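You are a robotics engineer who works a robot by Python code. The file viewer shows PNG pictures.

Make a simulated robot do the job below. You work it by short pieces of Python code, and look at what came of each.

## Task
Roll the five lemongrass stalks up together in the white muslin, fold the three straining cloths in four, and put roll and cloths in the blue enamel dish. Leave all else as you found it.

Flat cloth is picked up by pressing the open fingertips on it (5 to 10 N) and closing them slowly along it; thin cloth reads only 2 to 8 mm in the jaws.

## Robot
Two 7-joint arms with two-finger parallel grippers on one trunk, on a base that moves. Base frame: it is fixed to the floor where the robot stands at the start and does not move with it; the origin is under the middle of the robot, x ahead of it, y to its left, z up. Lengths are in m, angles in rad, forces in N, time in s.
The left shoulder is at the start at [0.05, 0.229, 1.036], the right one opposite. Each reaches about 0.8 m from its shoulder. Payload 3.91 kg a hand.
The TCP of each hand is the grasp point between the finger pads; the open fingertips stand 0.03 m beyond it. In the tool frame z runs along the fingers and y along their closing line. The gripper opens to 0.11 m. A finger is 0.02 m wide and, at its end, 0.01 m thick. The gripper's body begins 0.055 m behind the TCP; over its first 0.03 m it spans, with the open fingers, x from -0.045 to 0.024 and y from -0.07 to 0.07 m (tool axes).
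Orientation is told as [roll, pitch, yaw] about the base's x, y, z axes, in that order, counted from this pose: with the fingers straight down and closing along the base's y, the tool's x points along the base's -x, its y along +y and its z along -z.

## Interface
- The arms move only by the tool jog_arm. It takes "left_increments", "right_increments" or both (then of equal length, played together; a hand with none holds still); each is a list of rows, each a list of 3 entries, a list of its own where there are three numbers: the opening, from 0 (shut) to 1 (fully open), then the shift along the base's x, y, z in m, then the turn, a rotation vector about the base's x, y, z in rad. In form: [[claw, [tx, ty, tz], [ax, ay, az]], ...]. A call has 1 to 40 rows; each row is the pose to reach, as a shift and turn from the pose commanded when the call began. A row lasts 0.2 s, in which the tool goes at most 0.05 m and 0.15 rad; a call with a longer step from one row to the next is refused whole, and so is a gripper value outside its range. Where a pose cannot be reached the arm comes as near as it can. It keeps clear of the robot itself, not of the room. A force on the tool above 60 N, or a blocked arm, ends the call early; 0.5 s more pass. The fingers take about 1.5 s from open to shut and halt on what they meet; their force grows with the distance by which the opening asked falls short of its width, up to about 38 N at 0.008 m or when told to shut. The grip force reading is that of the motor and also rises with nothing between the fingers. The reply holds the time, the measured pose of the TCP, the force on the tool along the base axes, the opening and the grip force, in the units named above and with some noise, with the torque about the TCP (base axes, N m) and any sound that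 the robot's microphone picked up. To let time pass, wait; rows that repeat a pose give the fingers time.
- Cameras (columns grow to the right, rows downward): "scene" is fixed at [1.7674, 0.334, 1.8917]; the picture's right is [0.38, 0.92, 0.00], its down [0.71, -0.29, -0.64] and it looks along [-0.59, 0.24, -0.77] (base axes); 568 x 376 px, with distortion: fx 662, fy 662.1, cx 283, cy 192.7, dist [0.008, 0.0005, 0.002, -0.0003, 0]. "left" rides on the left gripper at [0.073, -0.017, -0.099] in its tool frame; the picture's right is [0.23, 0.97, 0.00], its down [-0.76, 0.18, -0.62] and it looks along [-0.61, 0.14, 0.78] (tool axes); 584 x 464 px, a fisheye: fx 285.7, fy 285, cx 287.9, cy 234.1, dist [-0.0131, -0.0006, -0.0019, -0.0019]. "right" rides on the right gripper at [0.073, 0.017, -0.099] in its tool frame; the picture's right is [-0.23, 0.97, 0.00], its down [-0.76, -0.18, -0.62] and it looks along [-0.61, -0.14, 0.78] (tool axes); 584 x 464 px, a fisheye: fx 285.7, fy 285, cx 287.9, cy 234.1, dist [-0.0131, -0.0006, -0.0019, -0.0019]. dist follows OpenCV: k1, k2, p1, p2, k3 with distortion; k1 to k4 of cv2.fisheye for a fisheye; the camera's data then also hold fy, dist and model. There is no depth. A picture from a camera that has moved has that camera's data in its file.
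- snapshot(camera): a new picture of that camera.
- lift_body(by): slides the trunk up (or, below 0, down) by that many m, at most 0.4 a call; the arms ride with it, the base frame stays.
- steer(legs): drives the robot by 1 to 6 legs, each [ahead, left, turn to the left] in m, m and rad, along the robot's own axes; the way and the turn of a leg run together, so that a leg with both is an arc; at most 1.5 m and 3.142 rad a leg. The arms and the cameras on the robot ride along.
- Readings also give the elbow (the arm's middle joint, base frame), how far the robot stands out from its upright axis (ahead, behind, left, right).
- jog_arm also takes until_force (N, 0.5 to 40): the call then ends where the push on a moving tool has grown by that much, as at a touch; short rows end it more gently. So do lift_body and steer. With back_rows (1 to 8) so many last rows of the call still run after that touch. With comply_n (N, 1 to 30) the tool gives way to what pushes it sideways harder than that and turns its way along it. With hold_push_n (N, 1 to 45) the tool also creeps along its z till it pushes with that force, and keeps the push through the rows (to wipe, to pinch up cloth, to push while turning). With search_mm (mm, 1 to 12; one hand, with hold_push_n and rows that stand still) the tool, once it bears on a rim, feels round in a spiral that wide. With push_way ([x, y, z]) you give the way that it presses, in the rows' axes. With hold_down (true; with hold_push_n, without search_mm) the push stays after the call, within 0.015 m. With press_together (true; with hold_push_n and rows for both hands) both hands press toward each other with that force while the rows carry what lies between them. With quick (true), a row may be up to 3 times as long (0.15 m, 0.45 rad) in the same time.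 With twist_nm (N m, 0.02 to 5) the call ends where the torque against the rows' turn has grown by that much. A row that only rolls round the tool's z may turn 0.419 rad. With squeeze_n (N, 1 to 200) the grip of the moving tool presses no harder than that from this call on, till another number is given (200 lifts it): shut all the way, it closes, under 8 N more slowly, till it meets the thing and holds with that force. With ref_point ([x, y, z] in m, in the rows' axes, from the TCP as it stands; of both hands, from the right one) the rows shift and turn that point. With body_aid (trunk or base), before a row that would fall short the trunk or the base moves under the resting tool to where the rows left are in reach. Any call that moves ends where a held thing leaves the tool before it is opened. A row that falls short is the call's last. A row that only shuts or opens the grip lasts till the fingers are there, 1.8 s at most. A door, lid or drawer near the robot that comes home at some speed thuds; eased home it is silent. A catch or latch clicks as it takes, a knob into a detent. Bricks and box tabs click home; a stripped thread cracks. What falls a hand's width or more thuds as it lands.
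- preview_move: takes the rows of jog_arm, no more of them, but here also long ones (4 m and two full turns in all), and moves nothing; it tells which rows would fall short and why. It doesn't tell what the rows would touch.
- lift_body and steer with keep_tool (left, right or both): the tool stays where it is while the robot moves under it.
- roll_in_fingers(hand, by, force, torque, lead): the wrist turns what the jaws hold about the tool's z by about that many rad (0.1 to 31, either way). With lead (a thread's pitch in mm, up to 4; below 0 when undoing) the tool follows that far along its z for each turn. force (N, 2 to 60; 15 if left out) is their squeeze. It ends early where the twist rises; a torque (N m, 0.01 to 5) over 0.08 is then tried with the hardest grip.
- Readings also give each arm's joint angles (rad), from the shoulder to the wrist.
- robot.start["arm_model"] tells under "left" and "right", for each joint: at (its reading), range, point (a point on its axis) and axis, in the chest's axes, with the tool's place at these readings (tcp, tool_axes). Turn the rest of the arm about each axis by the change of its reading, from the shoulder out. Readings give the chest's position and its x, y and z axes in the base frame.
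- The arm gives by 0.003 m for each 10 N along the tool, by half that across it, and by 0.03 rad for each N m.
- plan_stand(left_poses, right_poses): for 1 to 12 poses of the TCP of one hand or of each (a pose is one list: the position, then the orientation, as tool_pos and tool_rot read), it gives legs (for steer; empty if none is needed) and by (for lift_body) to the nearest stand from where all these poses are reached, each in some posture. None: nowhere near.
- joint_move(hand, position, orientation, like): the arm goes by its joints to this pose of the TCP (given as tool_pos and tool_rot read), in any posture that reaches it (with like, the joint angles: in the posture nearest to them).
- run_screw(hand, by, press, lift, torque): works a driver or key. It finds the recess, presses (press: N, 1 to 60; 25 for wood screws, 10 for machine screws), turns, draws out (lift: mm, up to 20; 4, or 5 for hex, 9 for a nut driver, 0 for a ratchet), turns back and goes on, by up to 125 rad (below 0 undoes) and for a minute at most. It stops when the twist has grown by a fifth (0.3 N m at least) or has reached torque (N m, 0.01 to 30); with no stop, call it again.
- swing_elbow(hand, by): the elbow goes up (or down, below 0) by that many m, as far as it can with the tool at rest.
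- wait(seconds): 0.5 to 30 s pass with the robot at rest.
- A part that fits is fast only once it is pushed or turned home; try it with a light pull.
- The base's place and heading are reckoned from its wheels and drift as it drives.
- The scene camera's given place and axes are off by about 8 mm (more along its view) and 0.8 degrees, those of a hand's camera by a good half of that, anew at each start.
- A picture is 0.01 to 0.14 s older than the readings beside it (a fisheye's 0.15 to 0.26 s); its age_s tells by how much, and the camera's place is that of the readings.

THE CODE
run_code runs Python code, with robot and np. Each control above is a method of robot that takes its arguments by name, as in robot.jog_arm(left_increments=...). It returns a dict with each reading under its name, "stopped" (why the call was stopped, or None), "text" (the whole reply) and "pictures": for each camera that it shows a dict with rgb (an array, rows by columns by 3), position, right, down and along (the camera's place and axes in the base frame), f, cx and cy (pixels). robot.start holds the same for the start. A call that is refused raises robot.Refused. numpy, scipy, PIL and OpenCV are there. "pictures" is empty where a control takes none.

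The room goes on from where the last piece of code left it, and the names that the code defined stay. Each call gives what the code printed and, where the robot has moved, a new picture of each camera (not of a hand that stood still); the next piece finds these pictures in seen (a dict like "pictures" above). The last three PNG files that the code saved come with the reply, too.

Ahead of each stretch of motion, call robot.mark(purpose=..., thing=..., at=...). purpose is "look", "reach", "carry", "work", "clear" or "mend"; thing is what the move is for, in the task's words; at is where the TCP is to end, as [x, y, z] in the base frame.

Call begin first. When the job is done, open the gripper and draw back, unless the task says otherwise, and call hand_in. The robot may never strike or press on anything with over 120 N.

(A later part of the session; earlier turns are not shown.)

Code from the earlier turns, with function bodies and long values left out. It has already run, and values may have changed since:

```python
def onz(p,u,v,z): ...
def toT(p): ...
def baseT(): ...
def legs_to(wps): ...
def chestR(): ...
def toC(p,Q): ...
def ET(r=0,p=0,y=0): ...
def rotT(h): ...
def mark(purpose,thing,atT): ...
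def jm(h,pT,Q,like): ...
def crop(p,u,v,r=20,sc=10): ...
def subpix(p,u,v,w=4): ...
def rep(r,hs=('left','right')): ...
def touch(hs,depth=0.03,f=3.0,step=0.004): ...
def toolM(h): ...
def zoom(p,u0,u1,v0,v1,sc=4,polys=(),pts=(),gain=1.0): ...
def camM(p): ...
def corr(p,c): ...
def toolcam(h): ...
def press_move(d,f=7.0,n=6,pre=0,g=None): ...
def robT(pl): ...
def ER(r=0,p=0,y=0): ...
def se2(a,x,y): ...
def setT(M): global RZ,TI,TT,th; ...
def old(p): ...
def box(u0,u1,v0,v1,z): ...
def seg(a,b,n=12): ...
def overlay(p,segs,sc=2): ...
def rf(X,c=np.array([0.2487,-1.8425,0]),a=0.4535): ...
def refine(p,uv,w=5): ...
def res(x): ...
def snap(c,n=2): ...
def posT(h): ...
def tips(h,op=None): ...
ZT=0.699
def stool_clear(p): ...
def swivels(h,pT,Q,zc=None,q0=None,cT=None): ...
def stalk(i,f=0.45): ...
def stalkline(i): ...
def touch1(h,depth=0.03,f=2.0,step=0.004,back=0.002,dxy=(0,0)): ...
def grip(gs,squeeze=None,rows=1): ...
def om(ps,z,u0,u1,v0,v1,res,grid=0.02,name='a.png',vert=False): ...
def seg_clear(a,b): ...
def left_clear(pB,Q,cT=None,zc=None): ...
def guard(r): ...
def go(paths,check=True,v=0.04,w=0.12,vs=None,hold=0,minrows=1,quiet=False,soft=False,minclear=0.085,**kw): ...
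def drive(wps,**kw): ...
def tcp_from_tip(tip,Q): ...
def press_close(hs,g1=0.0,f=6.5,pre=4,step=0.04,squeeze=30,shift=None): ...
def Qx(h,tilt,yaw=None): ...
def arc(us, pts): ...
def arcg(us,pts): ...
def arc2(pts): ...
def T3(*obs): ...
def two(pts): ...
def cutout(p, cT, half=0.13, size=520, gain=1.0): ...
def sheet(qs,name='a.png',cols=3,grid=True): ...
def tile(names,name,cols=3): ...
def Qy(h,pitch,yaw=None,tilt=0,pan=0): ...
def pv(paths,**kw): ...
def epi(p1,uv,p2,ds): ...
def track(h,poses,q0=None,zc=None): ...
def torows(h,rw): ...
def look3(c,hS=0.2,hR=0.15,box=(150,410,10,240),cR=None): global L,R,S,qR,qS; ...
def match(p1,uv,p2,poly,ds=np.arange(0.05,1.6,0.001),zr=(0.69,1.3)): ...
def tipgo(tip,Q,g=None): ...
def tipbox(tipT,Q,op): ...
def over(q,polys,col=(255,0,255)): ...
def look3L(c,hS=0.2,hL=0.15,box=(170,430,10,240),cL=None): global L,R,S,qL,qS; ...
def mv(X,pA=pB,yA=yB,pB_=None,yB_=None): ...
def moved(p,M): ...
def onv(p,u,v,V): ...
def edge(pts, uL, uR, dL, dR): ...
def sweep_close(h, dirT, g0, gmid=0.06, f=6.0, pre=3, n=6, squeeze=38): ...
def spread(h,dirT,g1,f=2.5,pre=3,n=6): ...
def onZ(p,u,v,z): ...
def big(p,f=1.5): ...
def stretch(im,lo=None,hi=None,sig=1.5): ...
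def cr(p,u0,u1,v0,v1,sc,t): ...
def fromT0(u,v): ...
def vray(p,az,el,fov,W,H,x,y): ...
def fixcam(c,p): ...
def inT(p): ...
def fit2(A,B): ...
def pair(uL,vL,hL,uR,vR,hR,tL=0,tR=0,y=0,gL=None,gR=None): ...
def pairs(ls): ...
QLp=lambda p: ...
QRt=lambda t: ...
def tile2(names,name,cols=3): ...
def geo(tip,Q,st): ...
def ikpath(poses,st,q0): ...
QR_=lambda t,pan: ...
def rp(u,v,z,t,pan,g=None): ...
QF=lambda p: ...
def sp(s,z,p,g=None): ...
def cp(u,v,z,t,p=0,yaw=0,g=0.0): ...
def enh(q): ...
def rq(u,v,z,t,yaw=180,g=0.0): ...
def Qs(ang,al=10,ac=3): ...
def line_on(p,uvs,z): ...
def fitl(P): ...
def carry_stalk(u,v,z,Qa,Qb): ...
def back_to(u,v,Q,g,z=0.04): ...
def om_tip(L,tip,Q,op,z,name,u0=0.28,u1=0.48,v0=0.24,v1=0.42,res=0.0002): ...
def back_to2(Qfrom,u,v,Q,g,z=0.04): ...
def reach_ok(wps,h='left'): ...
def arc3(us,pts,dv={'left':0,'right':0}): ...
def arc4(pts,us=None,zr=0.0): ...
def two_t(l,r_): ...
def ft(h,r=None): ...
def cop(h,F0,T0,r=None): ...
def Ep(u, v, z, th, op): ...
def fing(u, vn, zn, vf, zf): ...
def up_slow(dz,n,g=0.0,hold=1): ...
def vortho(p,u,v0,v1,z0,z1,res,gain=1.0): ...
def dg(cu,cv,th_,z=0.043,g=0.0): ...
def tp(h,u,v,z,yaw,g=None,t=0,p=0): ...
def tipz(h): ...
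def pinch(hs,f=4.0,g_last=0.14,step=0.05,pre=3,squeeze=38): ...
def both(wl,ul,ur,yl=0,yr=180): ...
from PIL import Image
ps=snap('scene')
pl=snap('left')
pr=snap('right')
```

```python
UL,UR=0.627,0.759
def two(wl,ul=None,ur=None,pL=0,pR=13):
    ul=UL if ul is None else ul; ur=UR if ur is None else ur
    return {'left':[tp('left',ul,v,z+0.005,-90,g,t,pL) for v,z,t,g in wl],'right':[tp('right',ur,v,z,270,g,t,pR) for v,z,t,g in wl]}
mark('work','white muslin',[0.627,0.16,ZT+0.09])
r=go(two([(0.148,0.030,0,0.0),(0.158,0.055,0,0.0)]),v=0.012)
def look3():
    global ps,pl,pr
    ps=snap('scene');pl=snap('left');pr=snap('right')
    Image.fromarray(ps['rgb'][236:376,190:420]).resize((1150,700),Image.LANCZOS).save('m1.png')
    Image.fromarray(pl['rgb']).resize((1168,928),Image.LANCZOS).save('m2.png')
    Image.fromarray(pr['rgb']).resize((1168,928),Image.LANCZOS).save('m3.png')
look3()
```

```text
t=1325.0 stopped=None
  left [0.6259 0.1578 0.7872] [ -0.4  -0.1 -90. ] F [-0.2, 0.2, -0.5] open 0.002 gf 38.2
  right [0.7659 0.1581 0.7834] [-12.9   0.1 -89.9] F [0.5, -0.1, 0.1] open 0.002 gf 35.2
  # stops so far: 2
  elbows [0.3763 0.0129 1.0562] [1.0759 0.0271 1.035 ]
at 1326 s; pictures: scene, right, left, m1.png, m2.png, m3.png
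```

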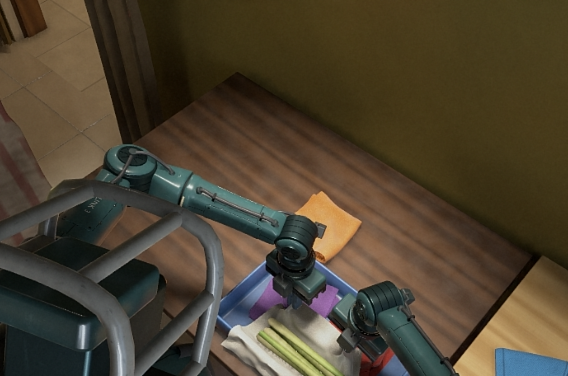

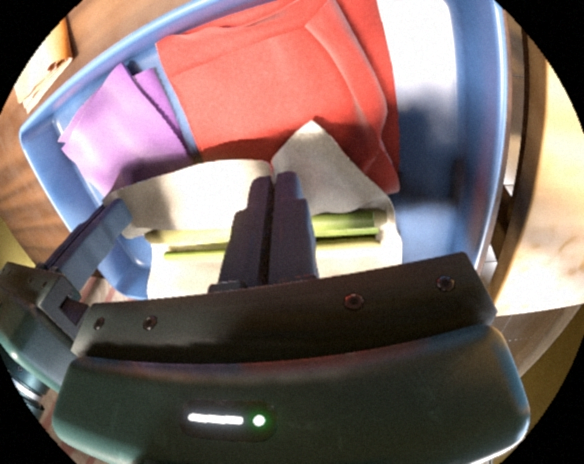

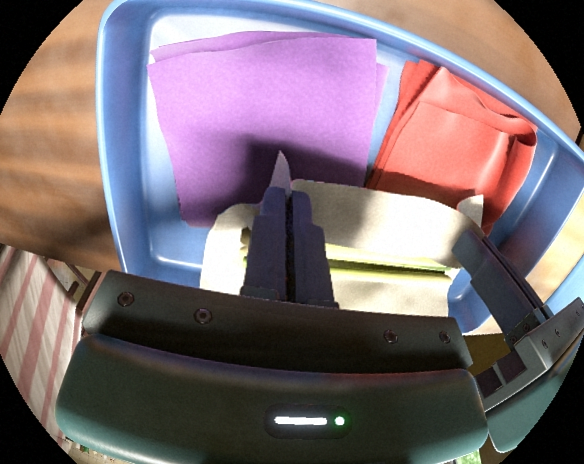

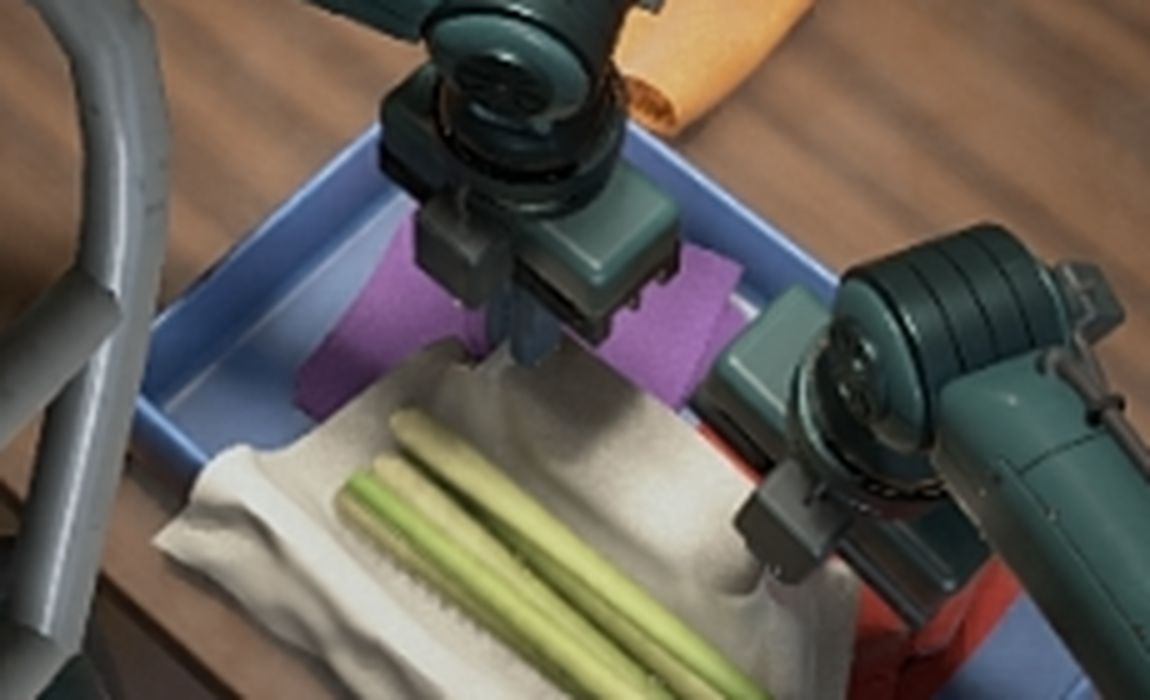

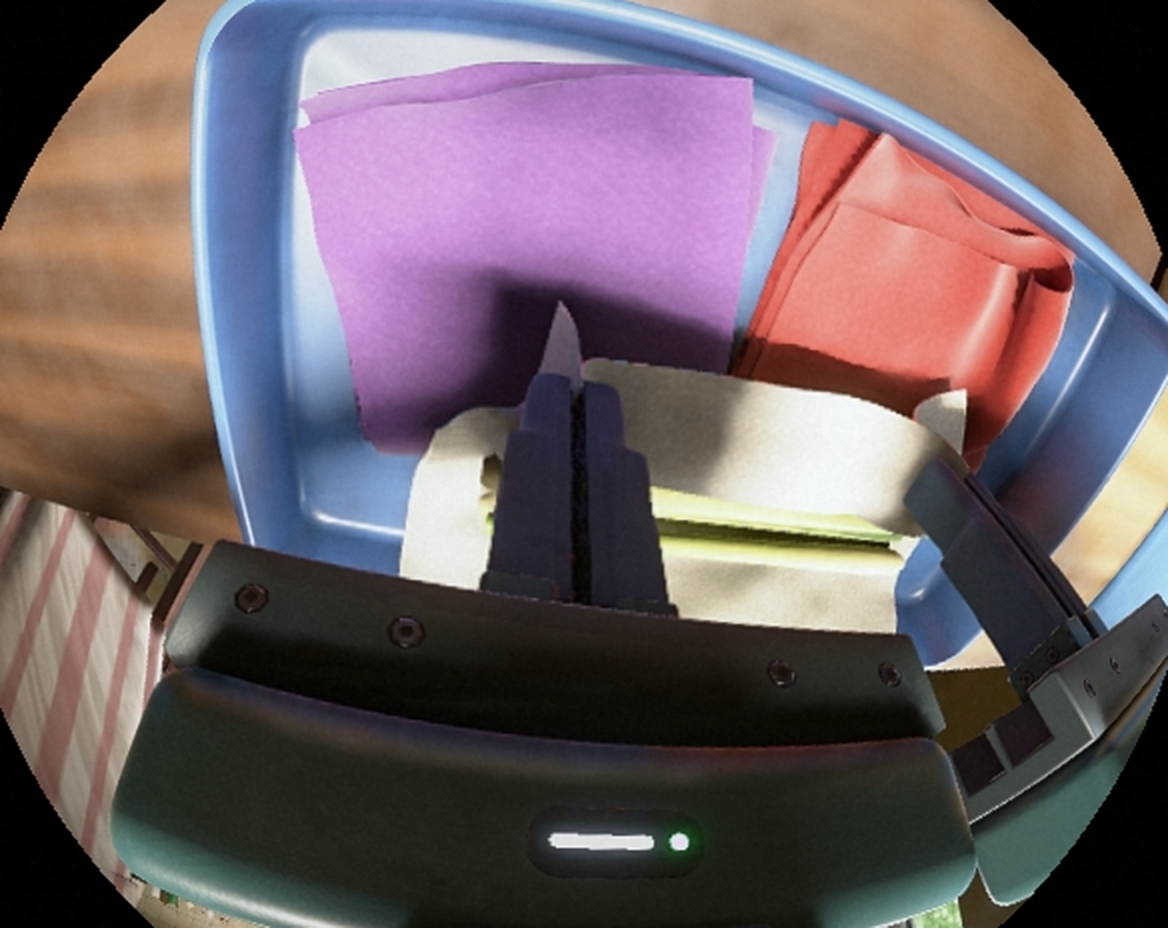

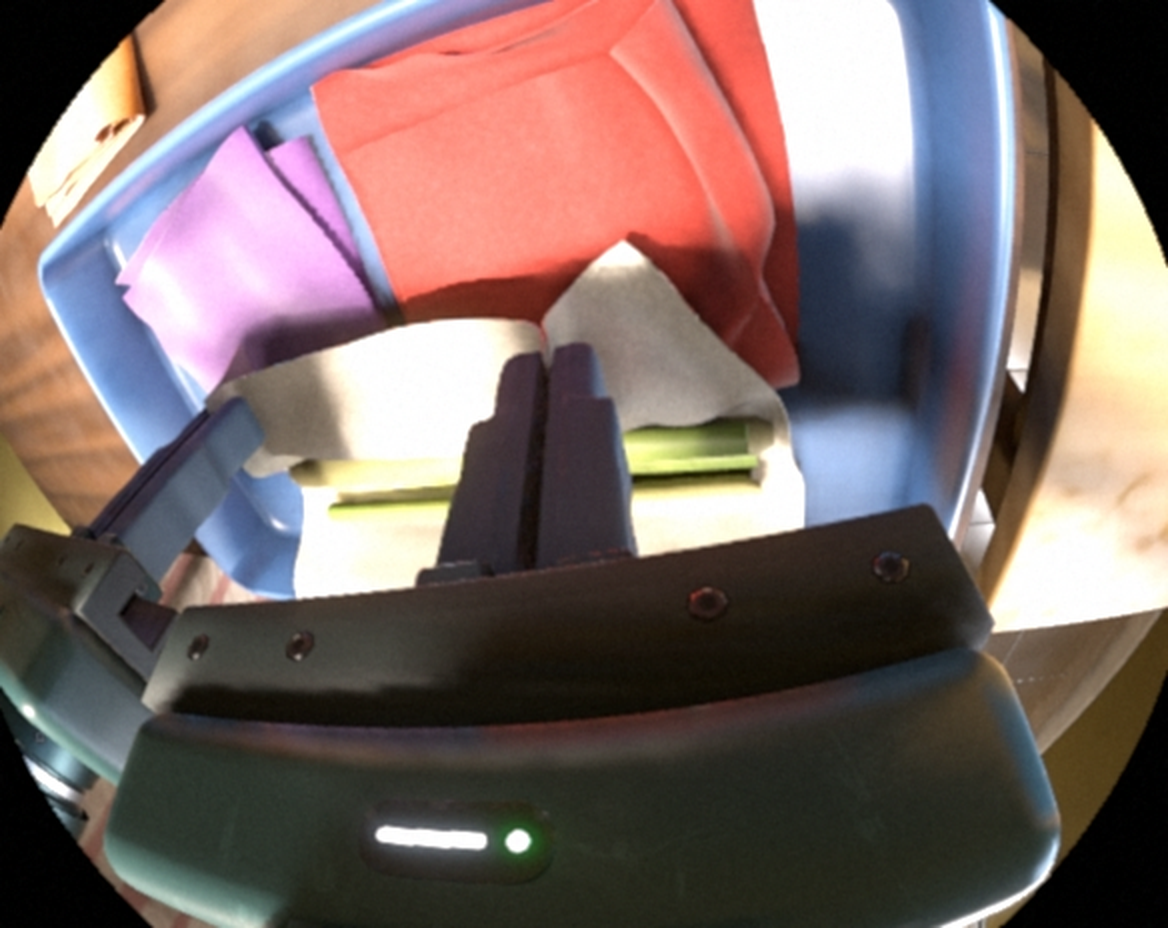

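```python
Image.fromarray(ps['rgb'][286:376,200:350]).resize((1200,720),Image.BICUBIC).save('m1.png')
om([pl],0.02+ZT,0.54,0.84,0.02,0.20,0.0003,0.02,'m2.png')
om([pr],0.02+ZT,0.54,0.84,0.02,0.20,0.0003,0.02,'m3.png')
```

```text
at 1326 s; pictures: m1.png, m2.png, m3.png
```

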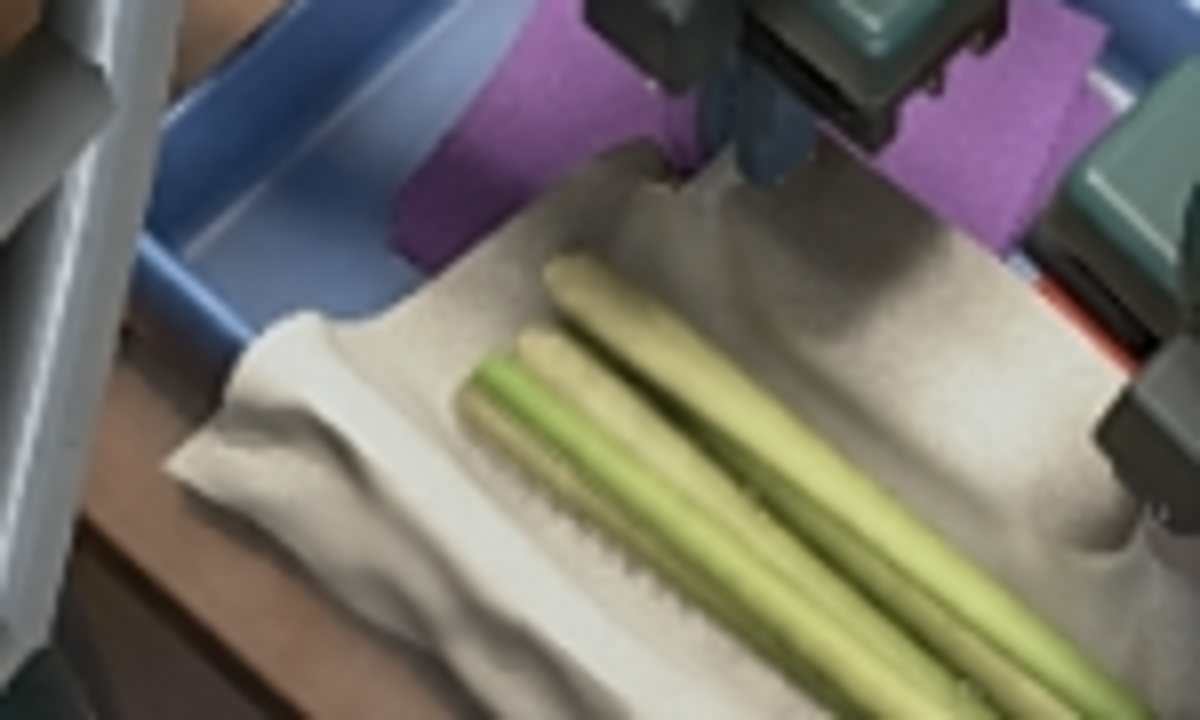

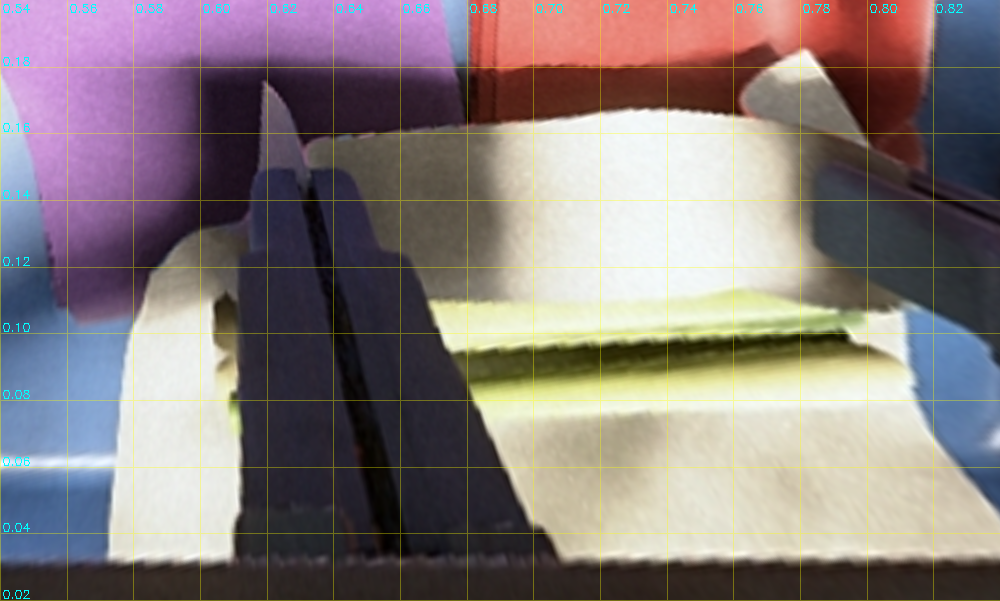

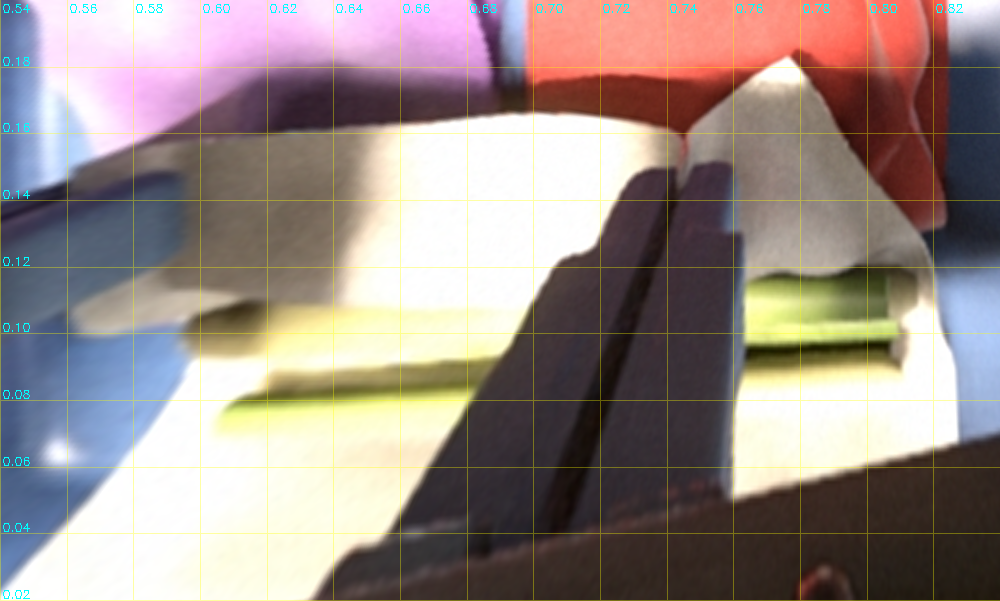

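```python
def sp(x,y): return (200+x/8-0.5,286+y/8-0.5)
print('far stalk left end',T3((ps,*sp(550,265)),(pr,291/2-.5,473/2-.5)))
print('near top green left end',T3((ps,*sp(485,365)),(pr,329/2-.5,512/2-.5)),T3((ps,*sp(485,365)),(pl,487/2-.5,522/2-.5)))
for z in (0.002,0.01,0.02,0.03,0.04): print(z,toT(onz(ps,*sp(165,467),ZT+z)),toT(onz(ps,*sp(445,650),ZT+z)))
for z in (0.062,0.066): print('rim',z,toT(onz(ps,*sp(250,345),ZT+z)),toT(onz(ps,*sp(300,315),ZT+z)))
print('right corner',T3((pl,966/2,390/2),(pr,624/2,240/2)))
print('right stalk end', T3((pl,890/2,530/2),(pr,748/2,440/2)))
```

```text
far stalk left end (array([0.6075, 0.1093, 0.7277]), array([0.0008, 0.0008]))
near top green left end (array([0.6132, 0.0808, 0.7242]), array([0.0001, 0.0001])) (array([0.6106, 0.0812, 0.7224]), array([0.0017, 0.0017]))
0.002 [0.5666 0.0157 0.701 ] [0.6501 0.0293 0.701 ]
0.01 [0.57   0.0134 0.709 ] [0.653  0.0268 0.709 ]
0.02 [0.5743 0.0104 0.719 ] [0.6566 0.0238 0.719 ]
0.03 [0.5786 0.0075 0.729 ] [0.6602 0.0207 0.729 ]
0.04 [0.5829 0.0046 0.739 ] [0.6638 0.0177 0.739 ]
rim 0.062 [0.5839 0.0333 0.761 ] [0.5867 0.0469 0.761 ]
rim 0.066 [0.5856 0.032  0.765 ] [0.5885 0.0455 0.765 ]
right corner (array([0.7779, 0.1855, 0.7241]), array([0.0011, 0.0011]))
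right stalk end (array([0.8064, 0.0962, 0.7025]), array([0.0009, 0.0009]))
at 1326 s; pictures: none, as the robot has not moved
```

```python
mark('work','white muslin',[0.627,0.09,ZT+0.105])
r=go(two([(0.148,0.070,3,0.0),(0.125,0.080,9,0.0),(0.098,0.076,16,0.0)]),v=0.014,w=0.06)
look3()
```

```text
t=1327.9 stopped=None
  left [0.6271 0.0894 0.8084] [  0.4  15.8 -89.8] F [-0.1, -0.1, -0.9] open 0.002 gf 38.2
  right [0.7658 0.0898 0.8032] [-13.1  15.8 -90.2] F [0.6, 0.3, 0.2] open 0.002 gf 35.1
  # stops so far: 2
  elbows [ 0.3376 -0.0132  1.0579] [1.1077 0.0144 1.035 ]
at 1329 s; pictures: scene, right, left, m1.png, m2.png, m3.png
```

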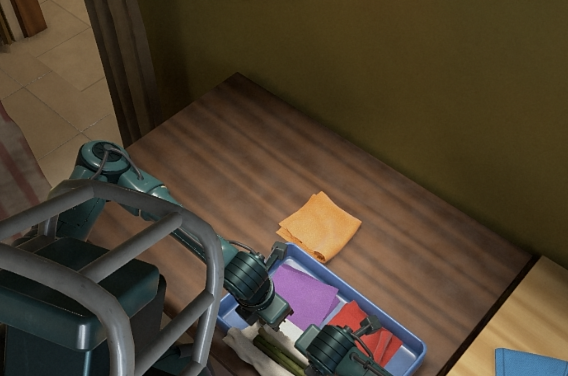

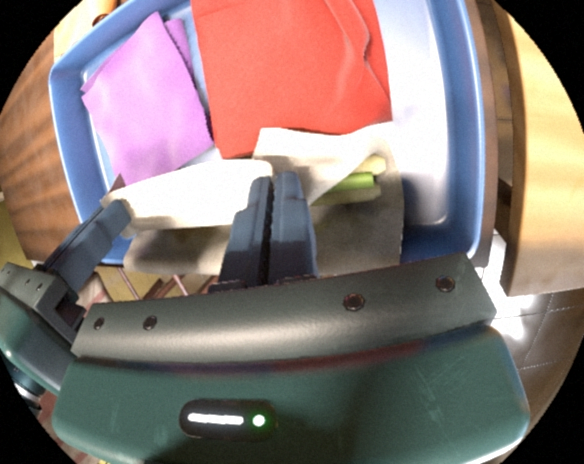

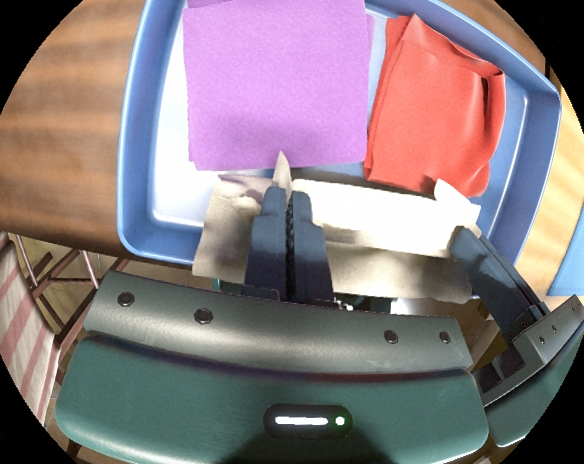

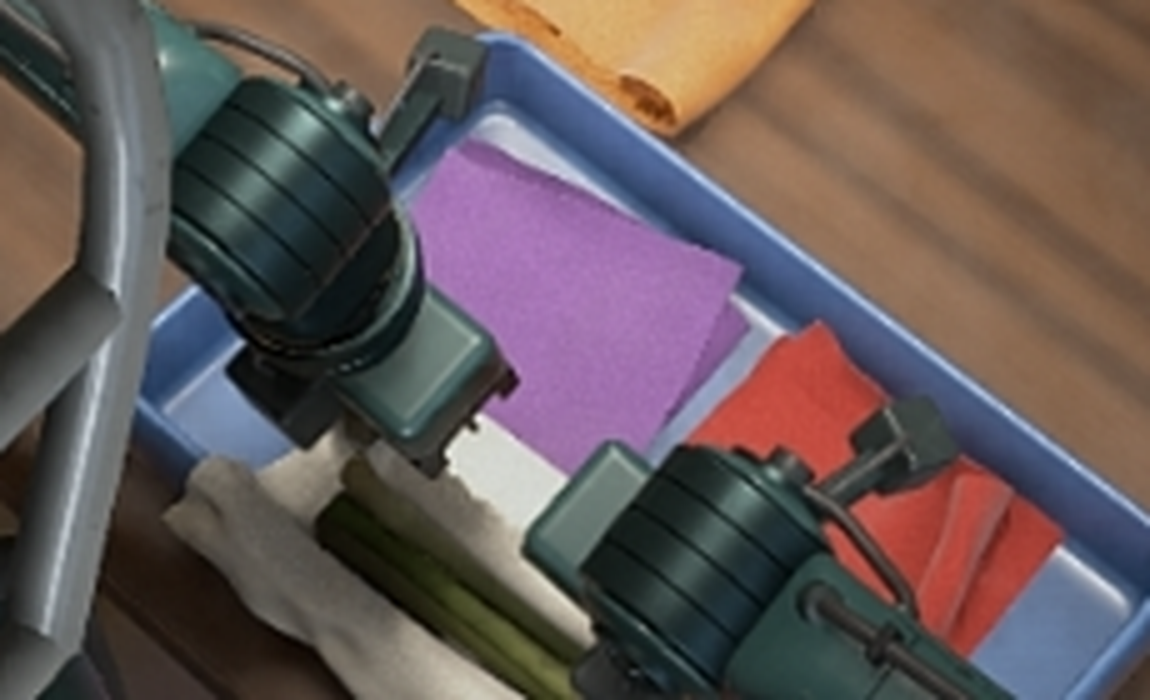

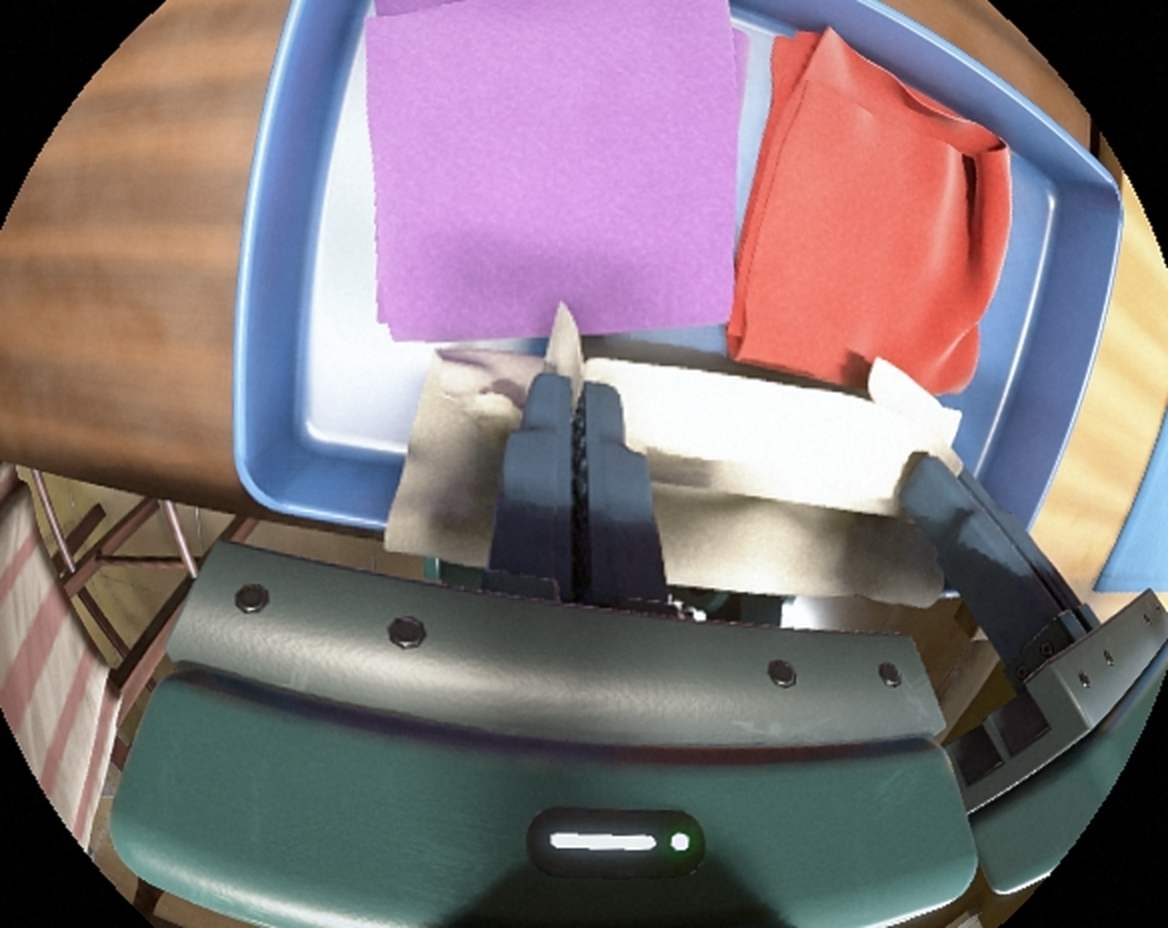

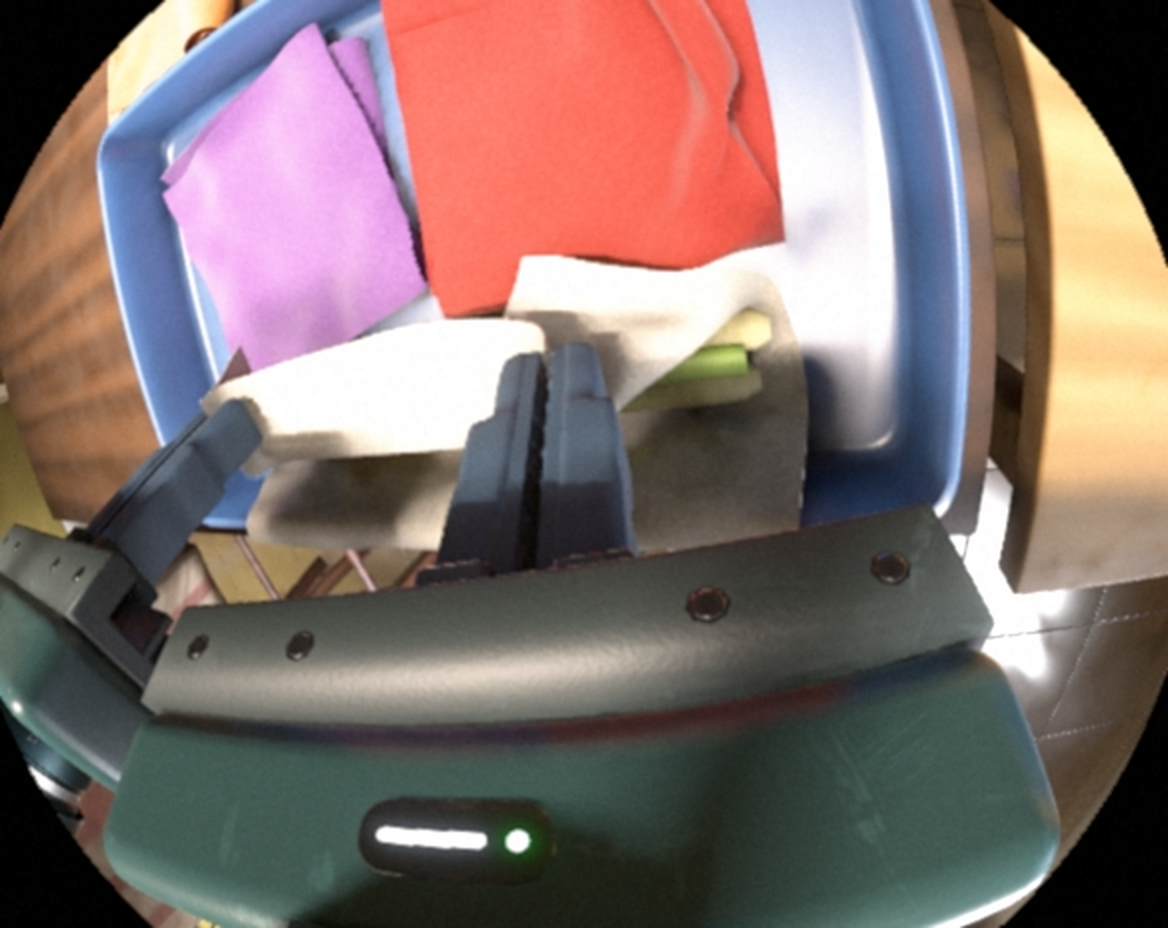

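```python
Image.fromarray(np.clip(ps['rgb'][286:376,200:350]*1.6,0,255).astype(np.uint8)).resize((1200,720),Image.BICUBIC).save('m1.png')
om([pl],0.02+ZT,0.54,0.84,0.0,0.18,0.0003,0.02,'m2.png')
om([pr],0.02+ZT,0.54,0.84,0.0,0.18,0.0003,0.02,'m3.png')
print('right corner',T3((pl,877/2,358/2),(pr,522/2,257/2)))
```

```text
right corner (array([0.7422, 0.132 , 0.7413]), array([0.002, 0.002]))
at 1329 s; pictures: m1.png, m2.png, m3.png
```

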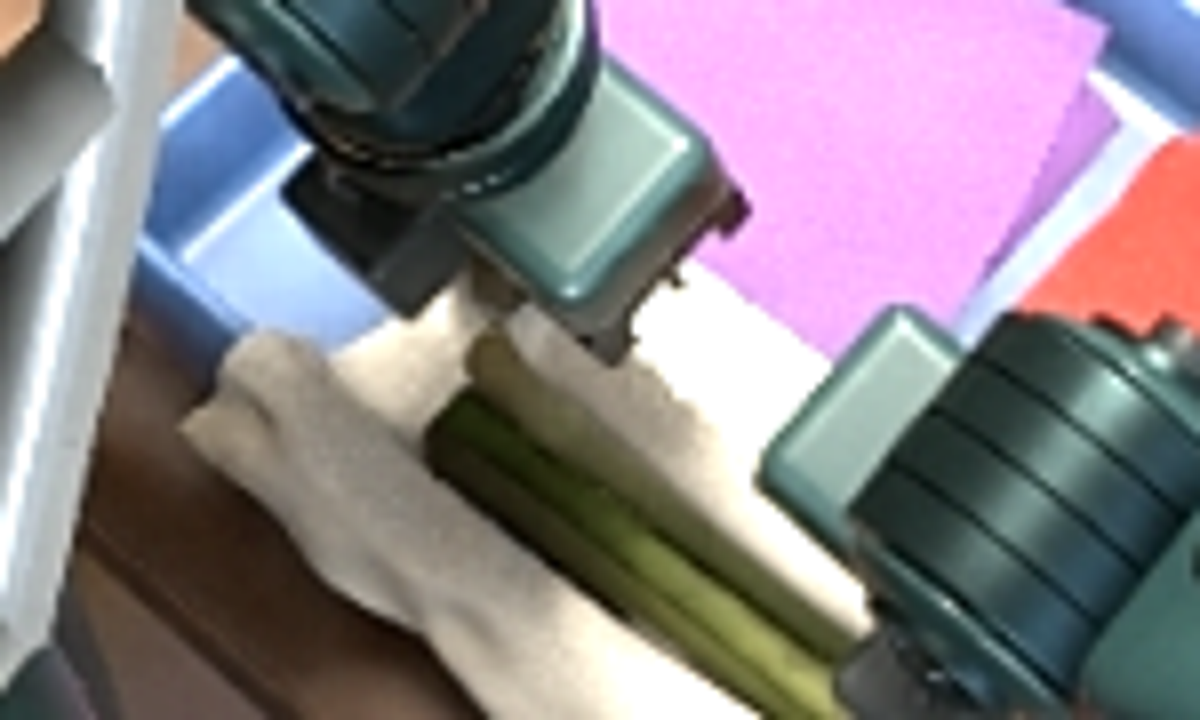

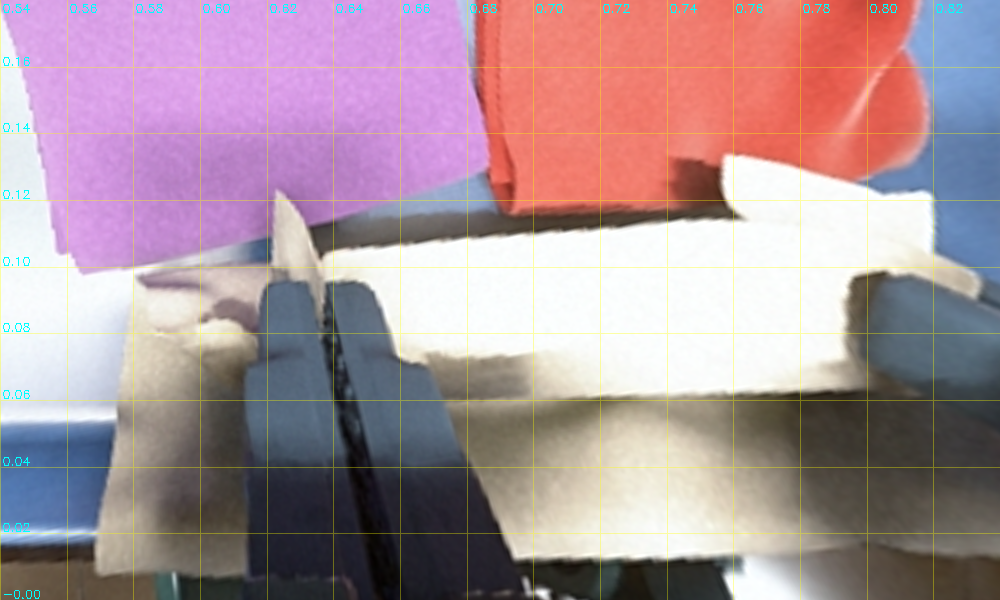

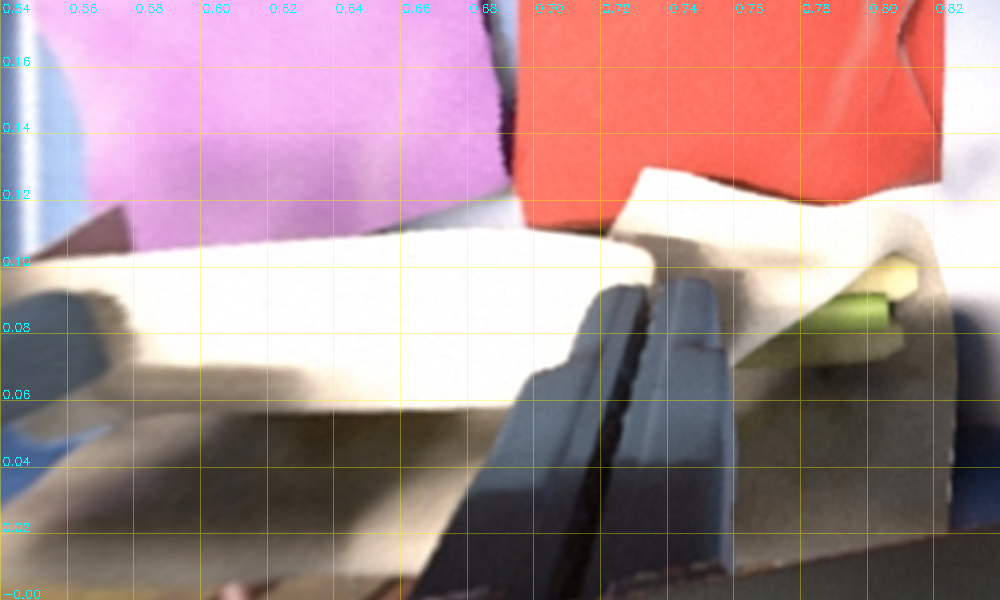

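```python
P=two([(0.086,0.062,27,0.0),(0.077,0.046,38,0.0)])
print(pv(P) if 'pv' in globals() else '')
```

```text
5 rows; clear 0.14429712020779764 | every row is in reach
None
at 1329 s; pictures: scene
```

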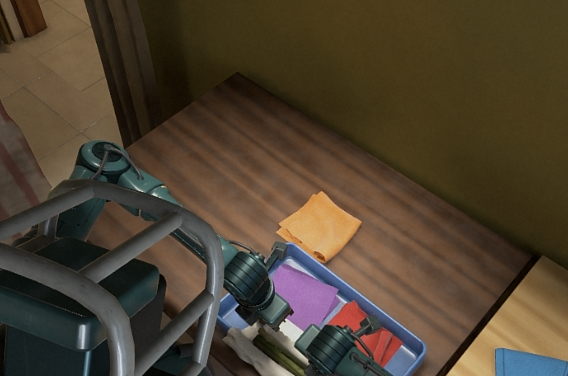

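```python
mark('work','white muslin',[0.627,0.06,ZT+0.075])
r=go(P,v=0.012,w=0.06)
look3()
```

```text
t=1330.7 stopped=None
  left [0.6276 0.0588 0.7737] [ -0.2  38.2 -90.2] F [-0.4, 0.3, -0.6] open 0.0017 gf 37.6
  right [0.7658 0.0599 0.7676] [-12.8  38.  -89.6] F [0.9, 0.0, 0.8] open 0.002 gf 35.0
  # stops so far: 2
  elbows [ 0.3421 -0.0288  1.0131] [ 1.0999 -0.0064  0.9869]
at 1331 s; pictures: scene, right, left, m1.png, m2.png, m3.png
```

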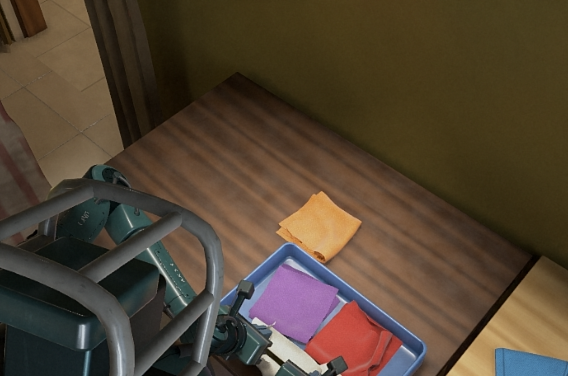

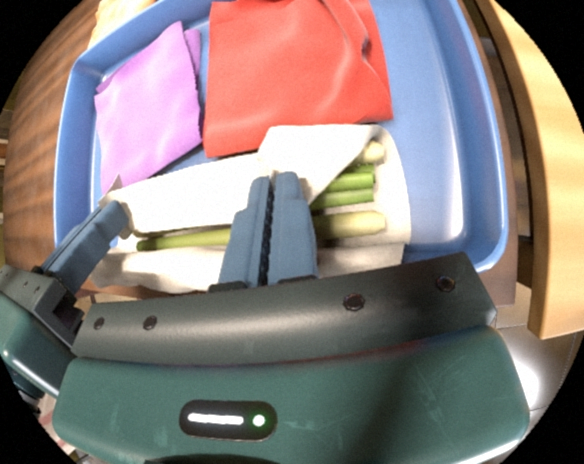

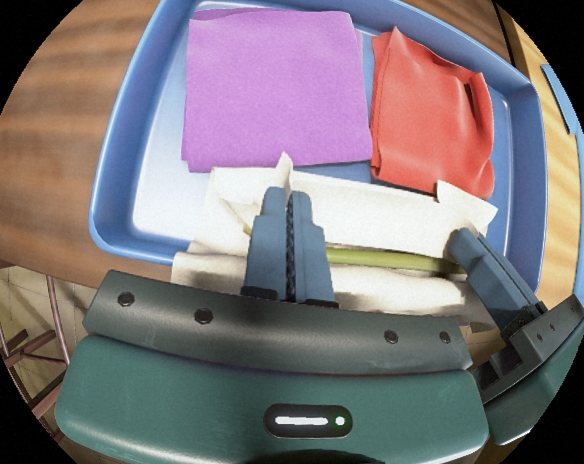

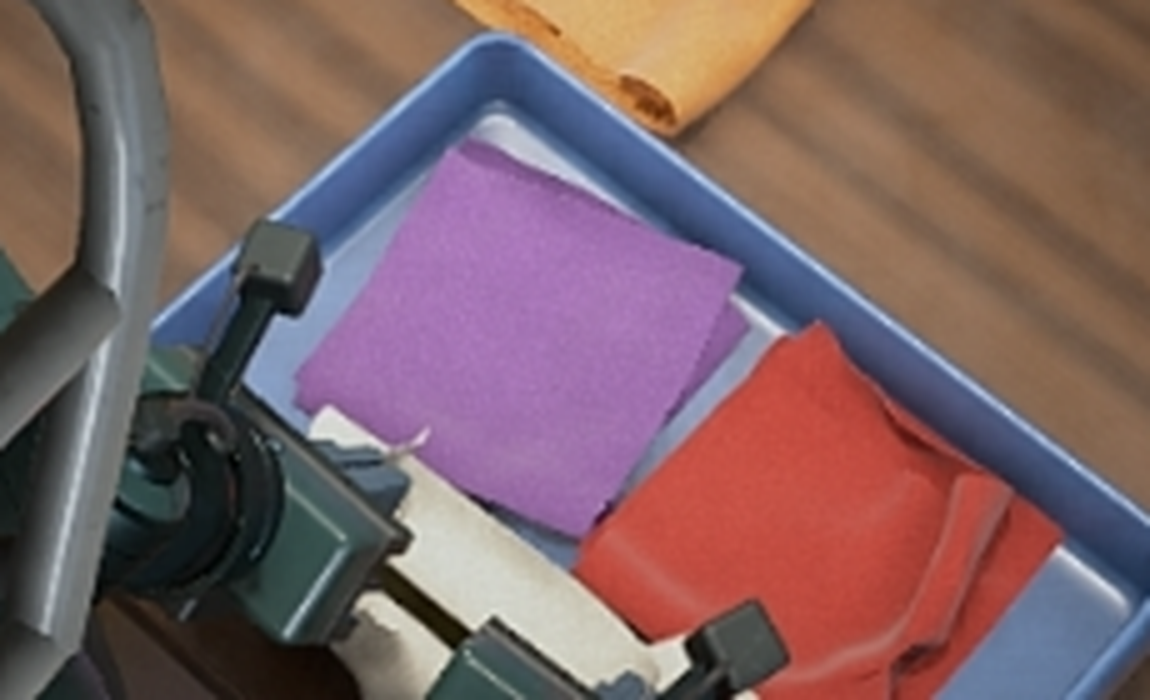

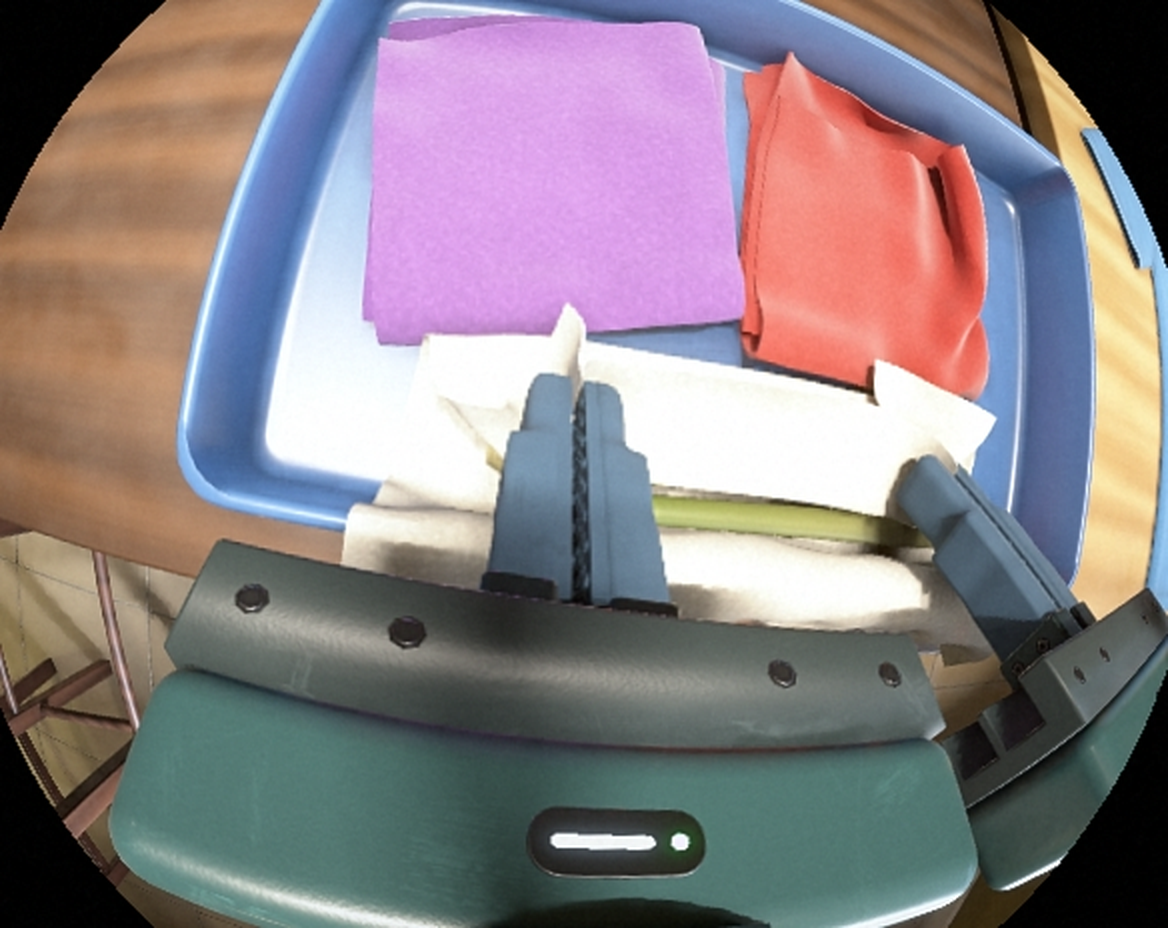

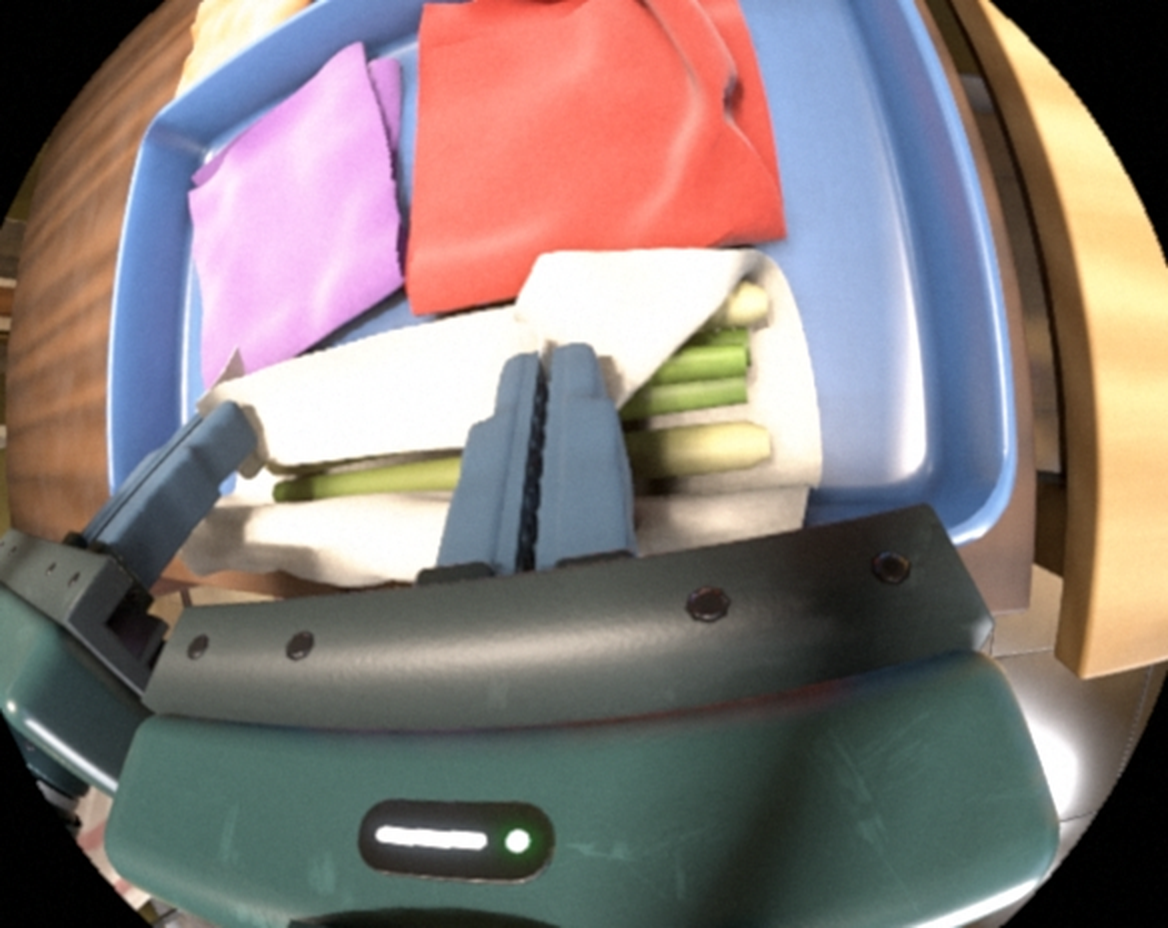

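```python
om([pl],0.012+ZT,0.54,0.84,0.0,0.18,0.0003,0.02,'m2.png')
om([pr],0.012+ZT,0.54,0.84,0.0,0.18,0.0003,0.02,'m3.png')
print('right corner',T3((pl,877/2,361/2),(pr,542/2,254/2)))
print('right far fold',T3((pl,995/2,417/2),(pr,760/2,250/2)))
print('left corner',T3((pl,569/2,303/2),(pr,238/2,350/2)))
for n,(x,y) in dict(a=(765,305),b=(748,337),c=(748,358),d=(748,390),e=(770,440)).items(): print(n,toT(onz(pr,x/2,y/2,ZT+0.011)),toT(onz(pr,x/2,y/2,ZT+0.022)))
```

```text
right corner (array([0.7463, 0.1242, 0.7204]), array([0.0025, 0.0025]))
right far fold (array([0.813 , 0.1156, 0.7288]), array([0.0025, 0.0025]))
left corner (array([0.6229, 0.1082, 0.7387]), array([0.0044, 0.0044]))
a [0.8135 0.1015 0.71  ] [0.8131 0.0989 0.721 ]
b [0.8075 0.0918 0.71  ] [0.8076 0.0898 0.721 ]
c [0.8071 0.0854 0.71  ] [0.8072 0.0838 0.721 ]
d [0.8066 0.0757 0.71  ] [0.8067 0.0748 0.721 ]
e [0.8126 0.0606 0.71  ] [0.8123 0.0606 0.721 ]
at 1331 s; pictures: m2.png, m3.png
```

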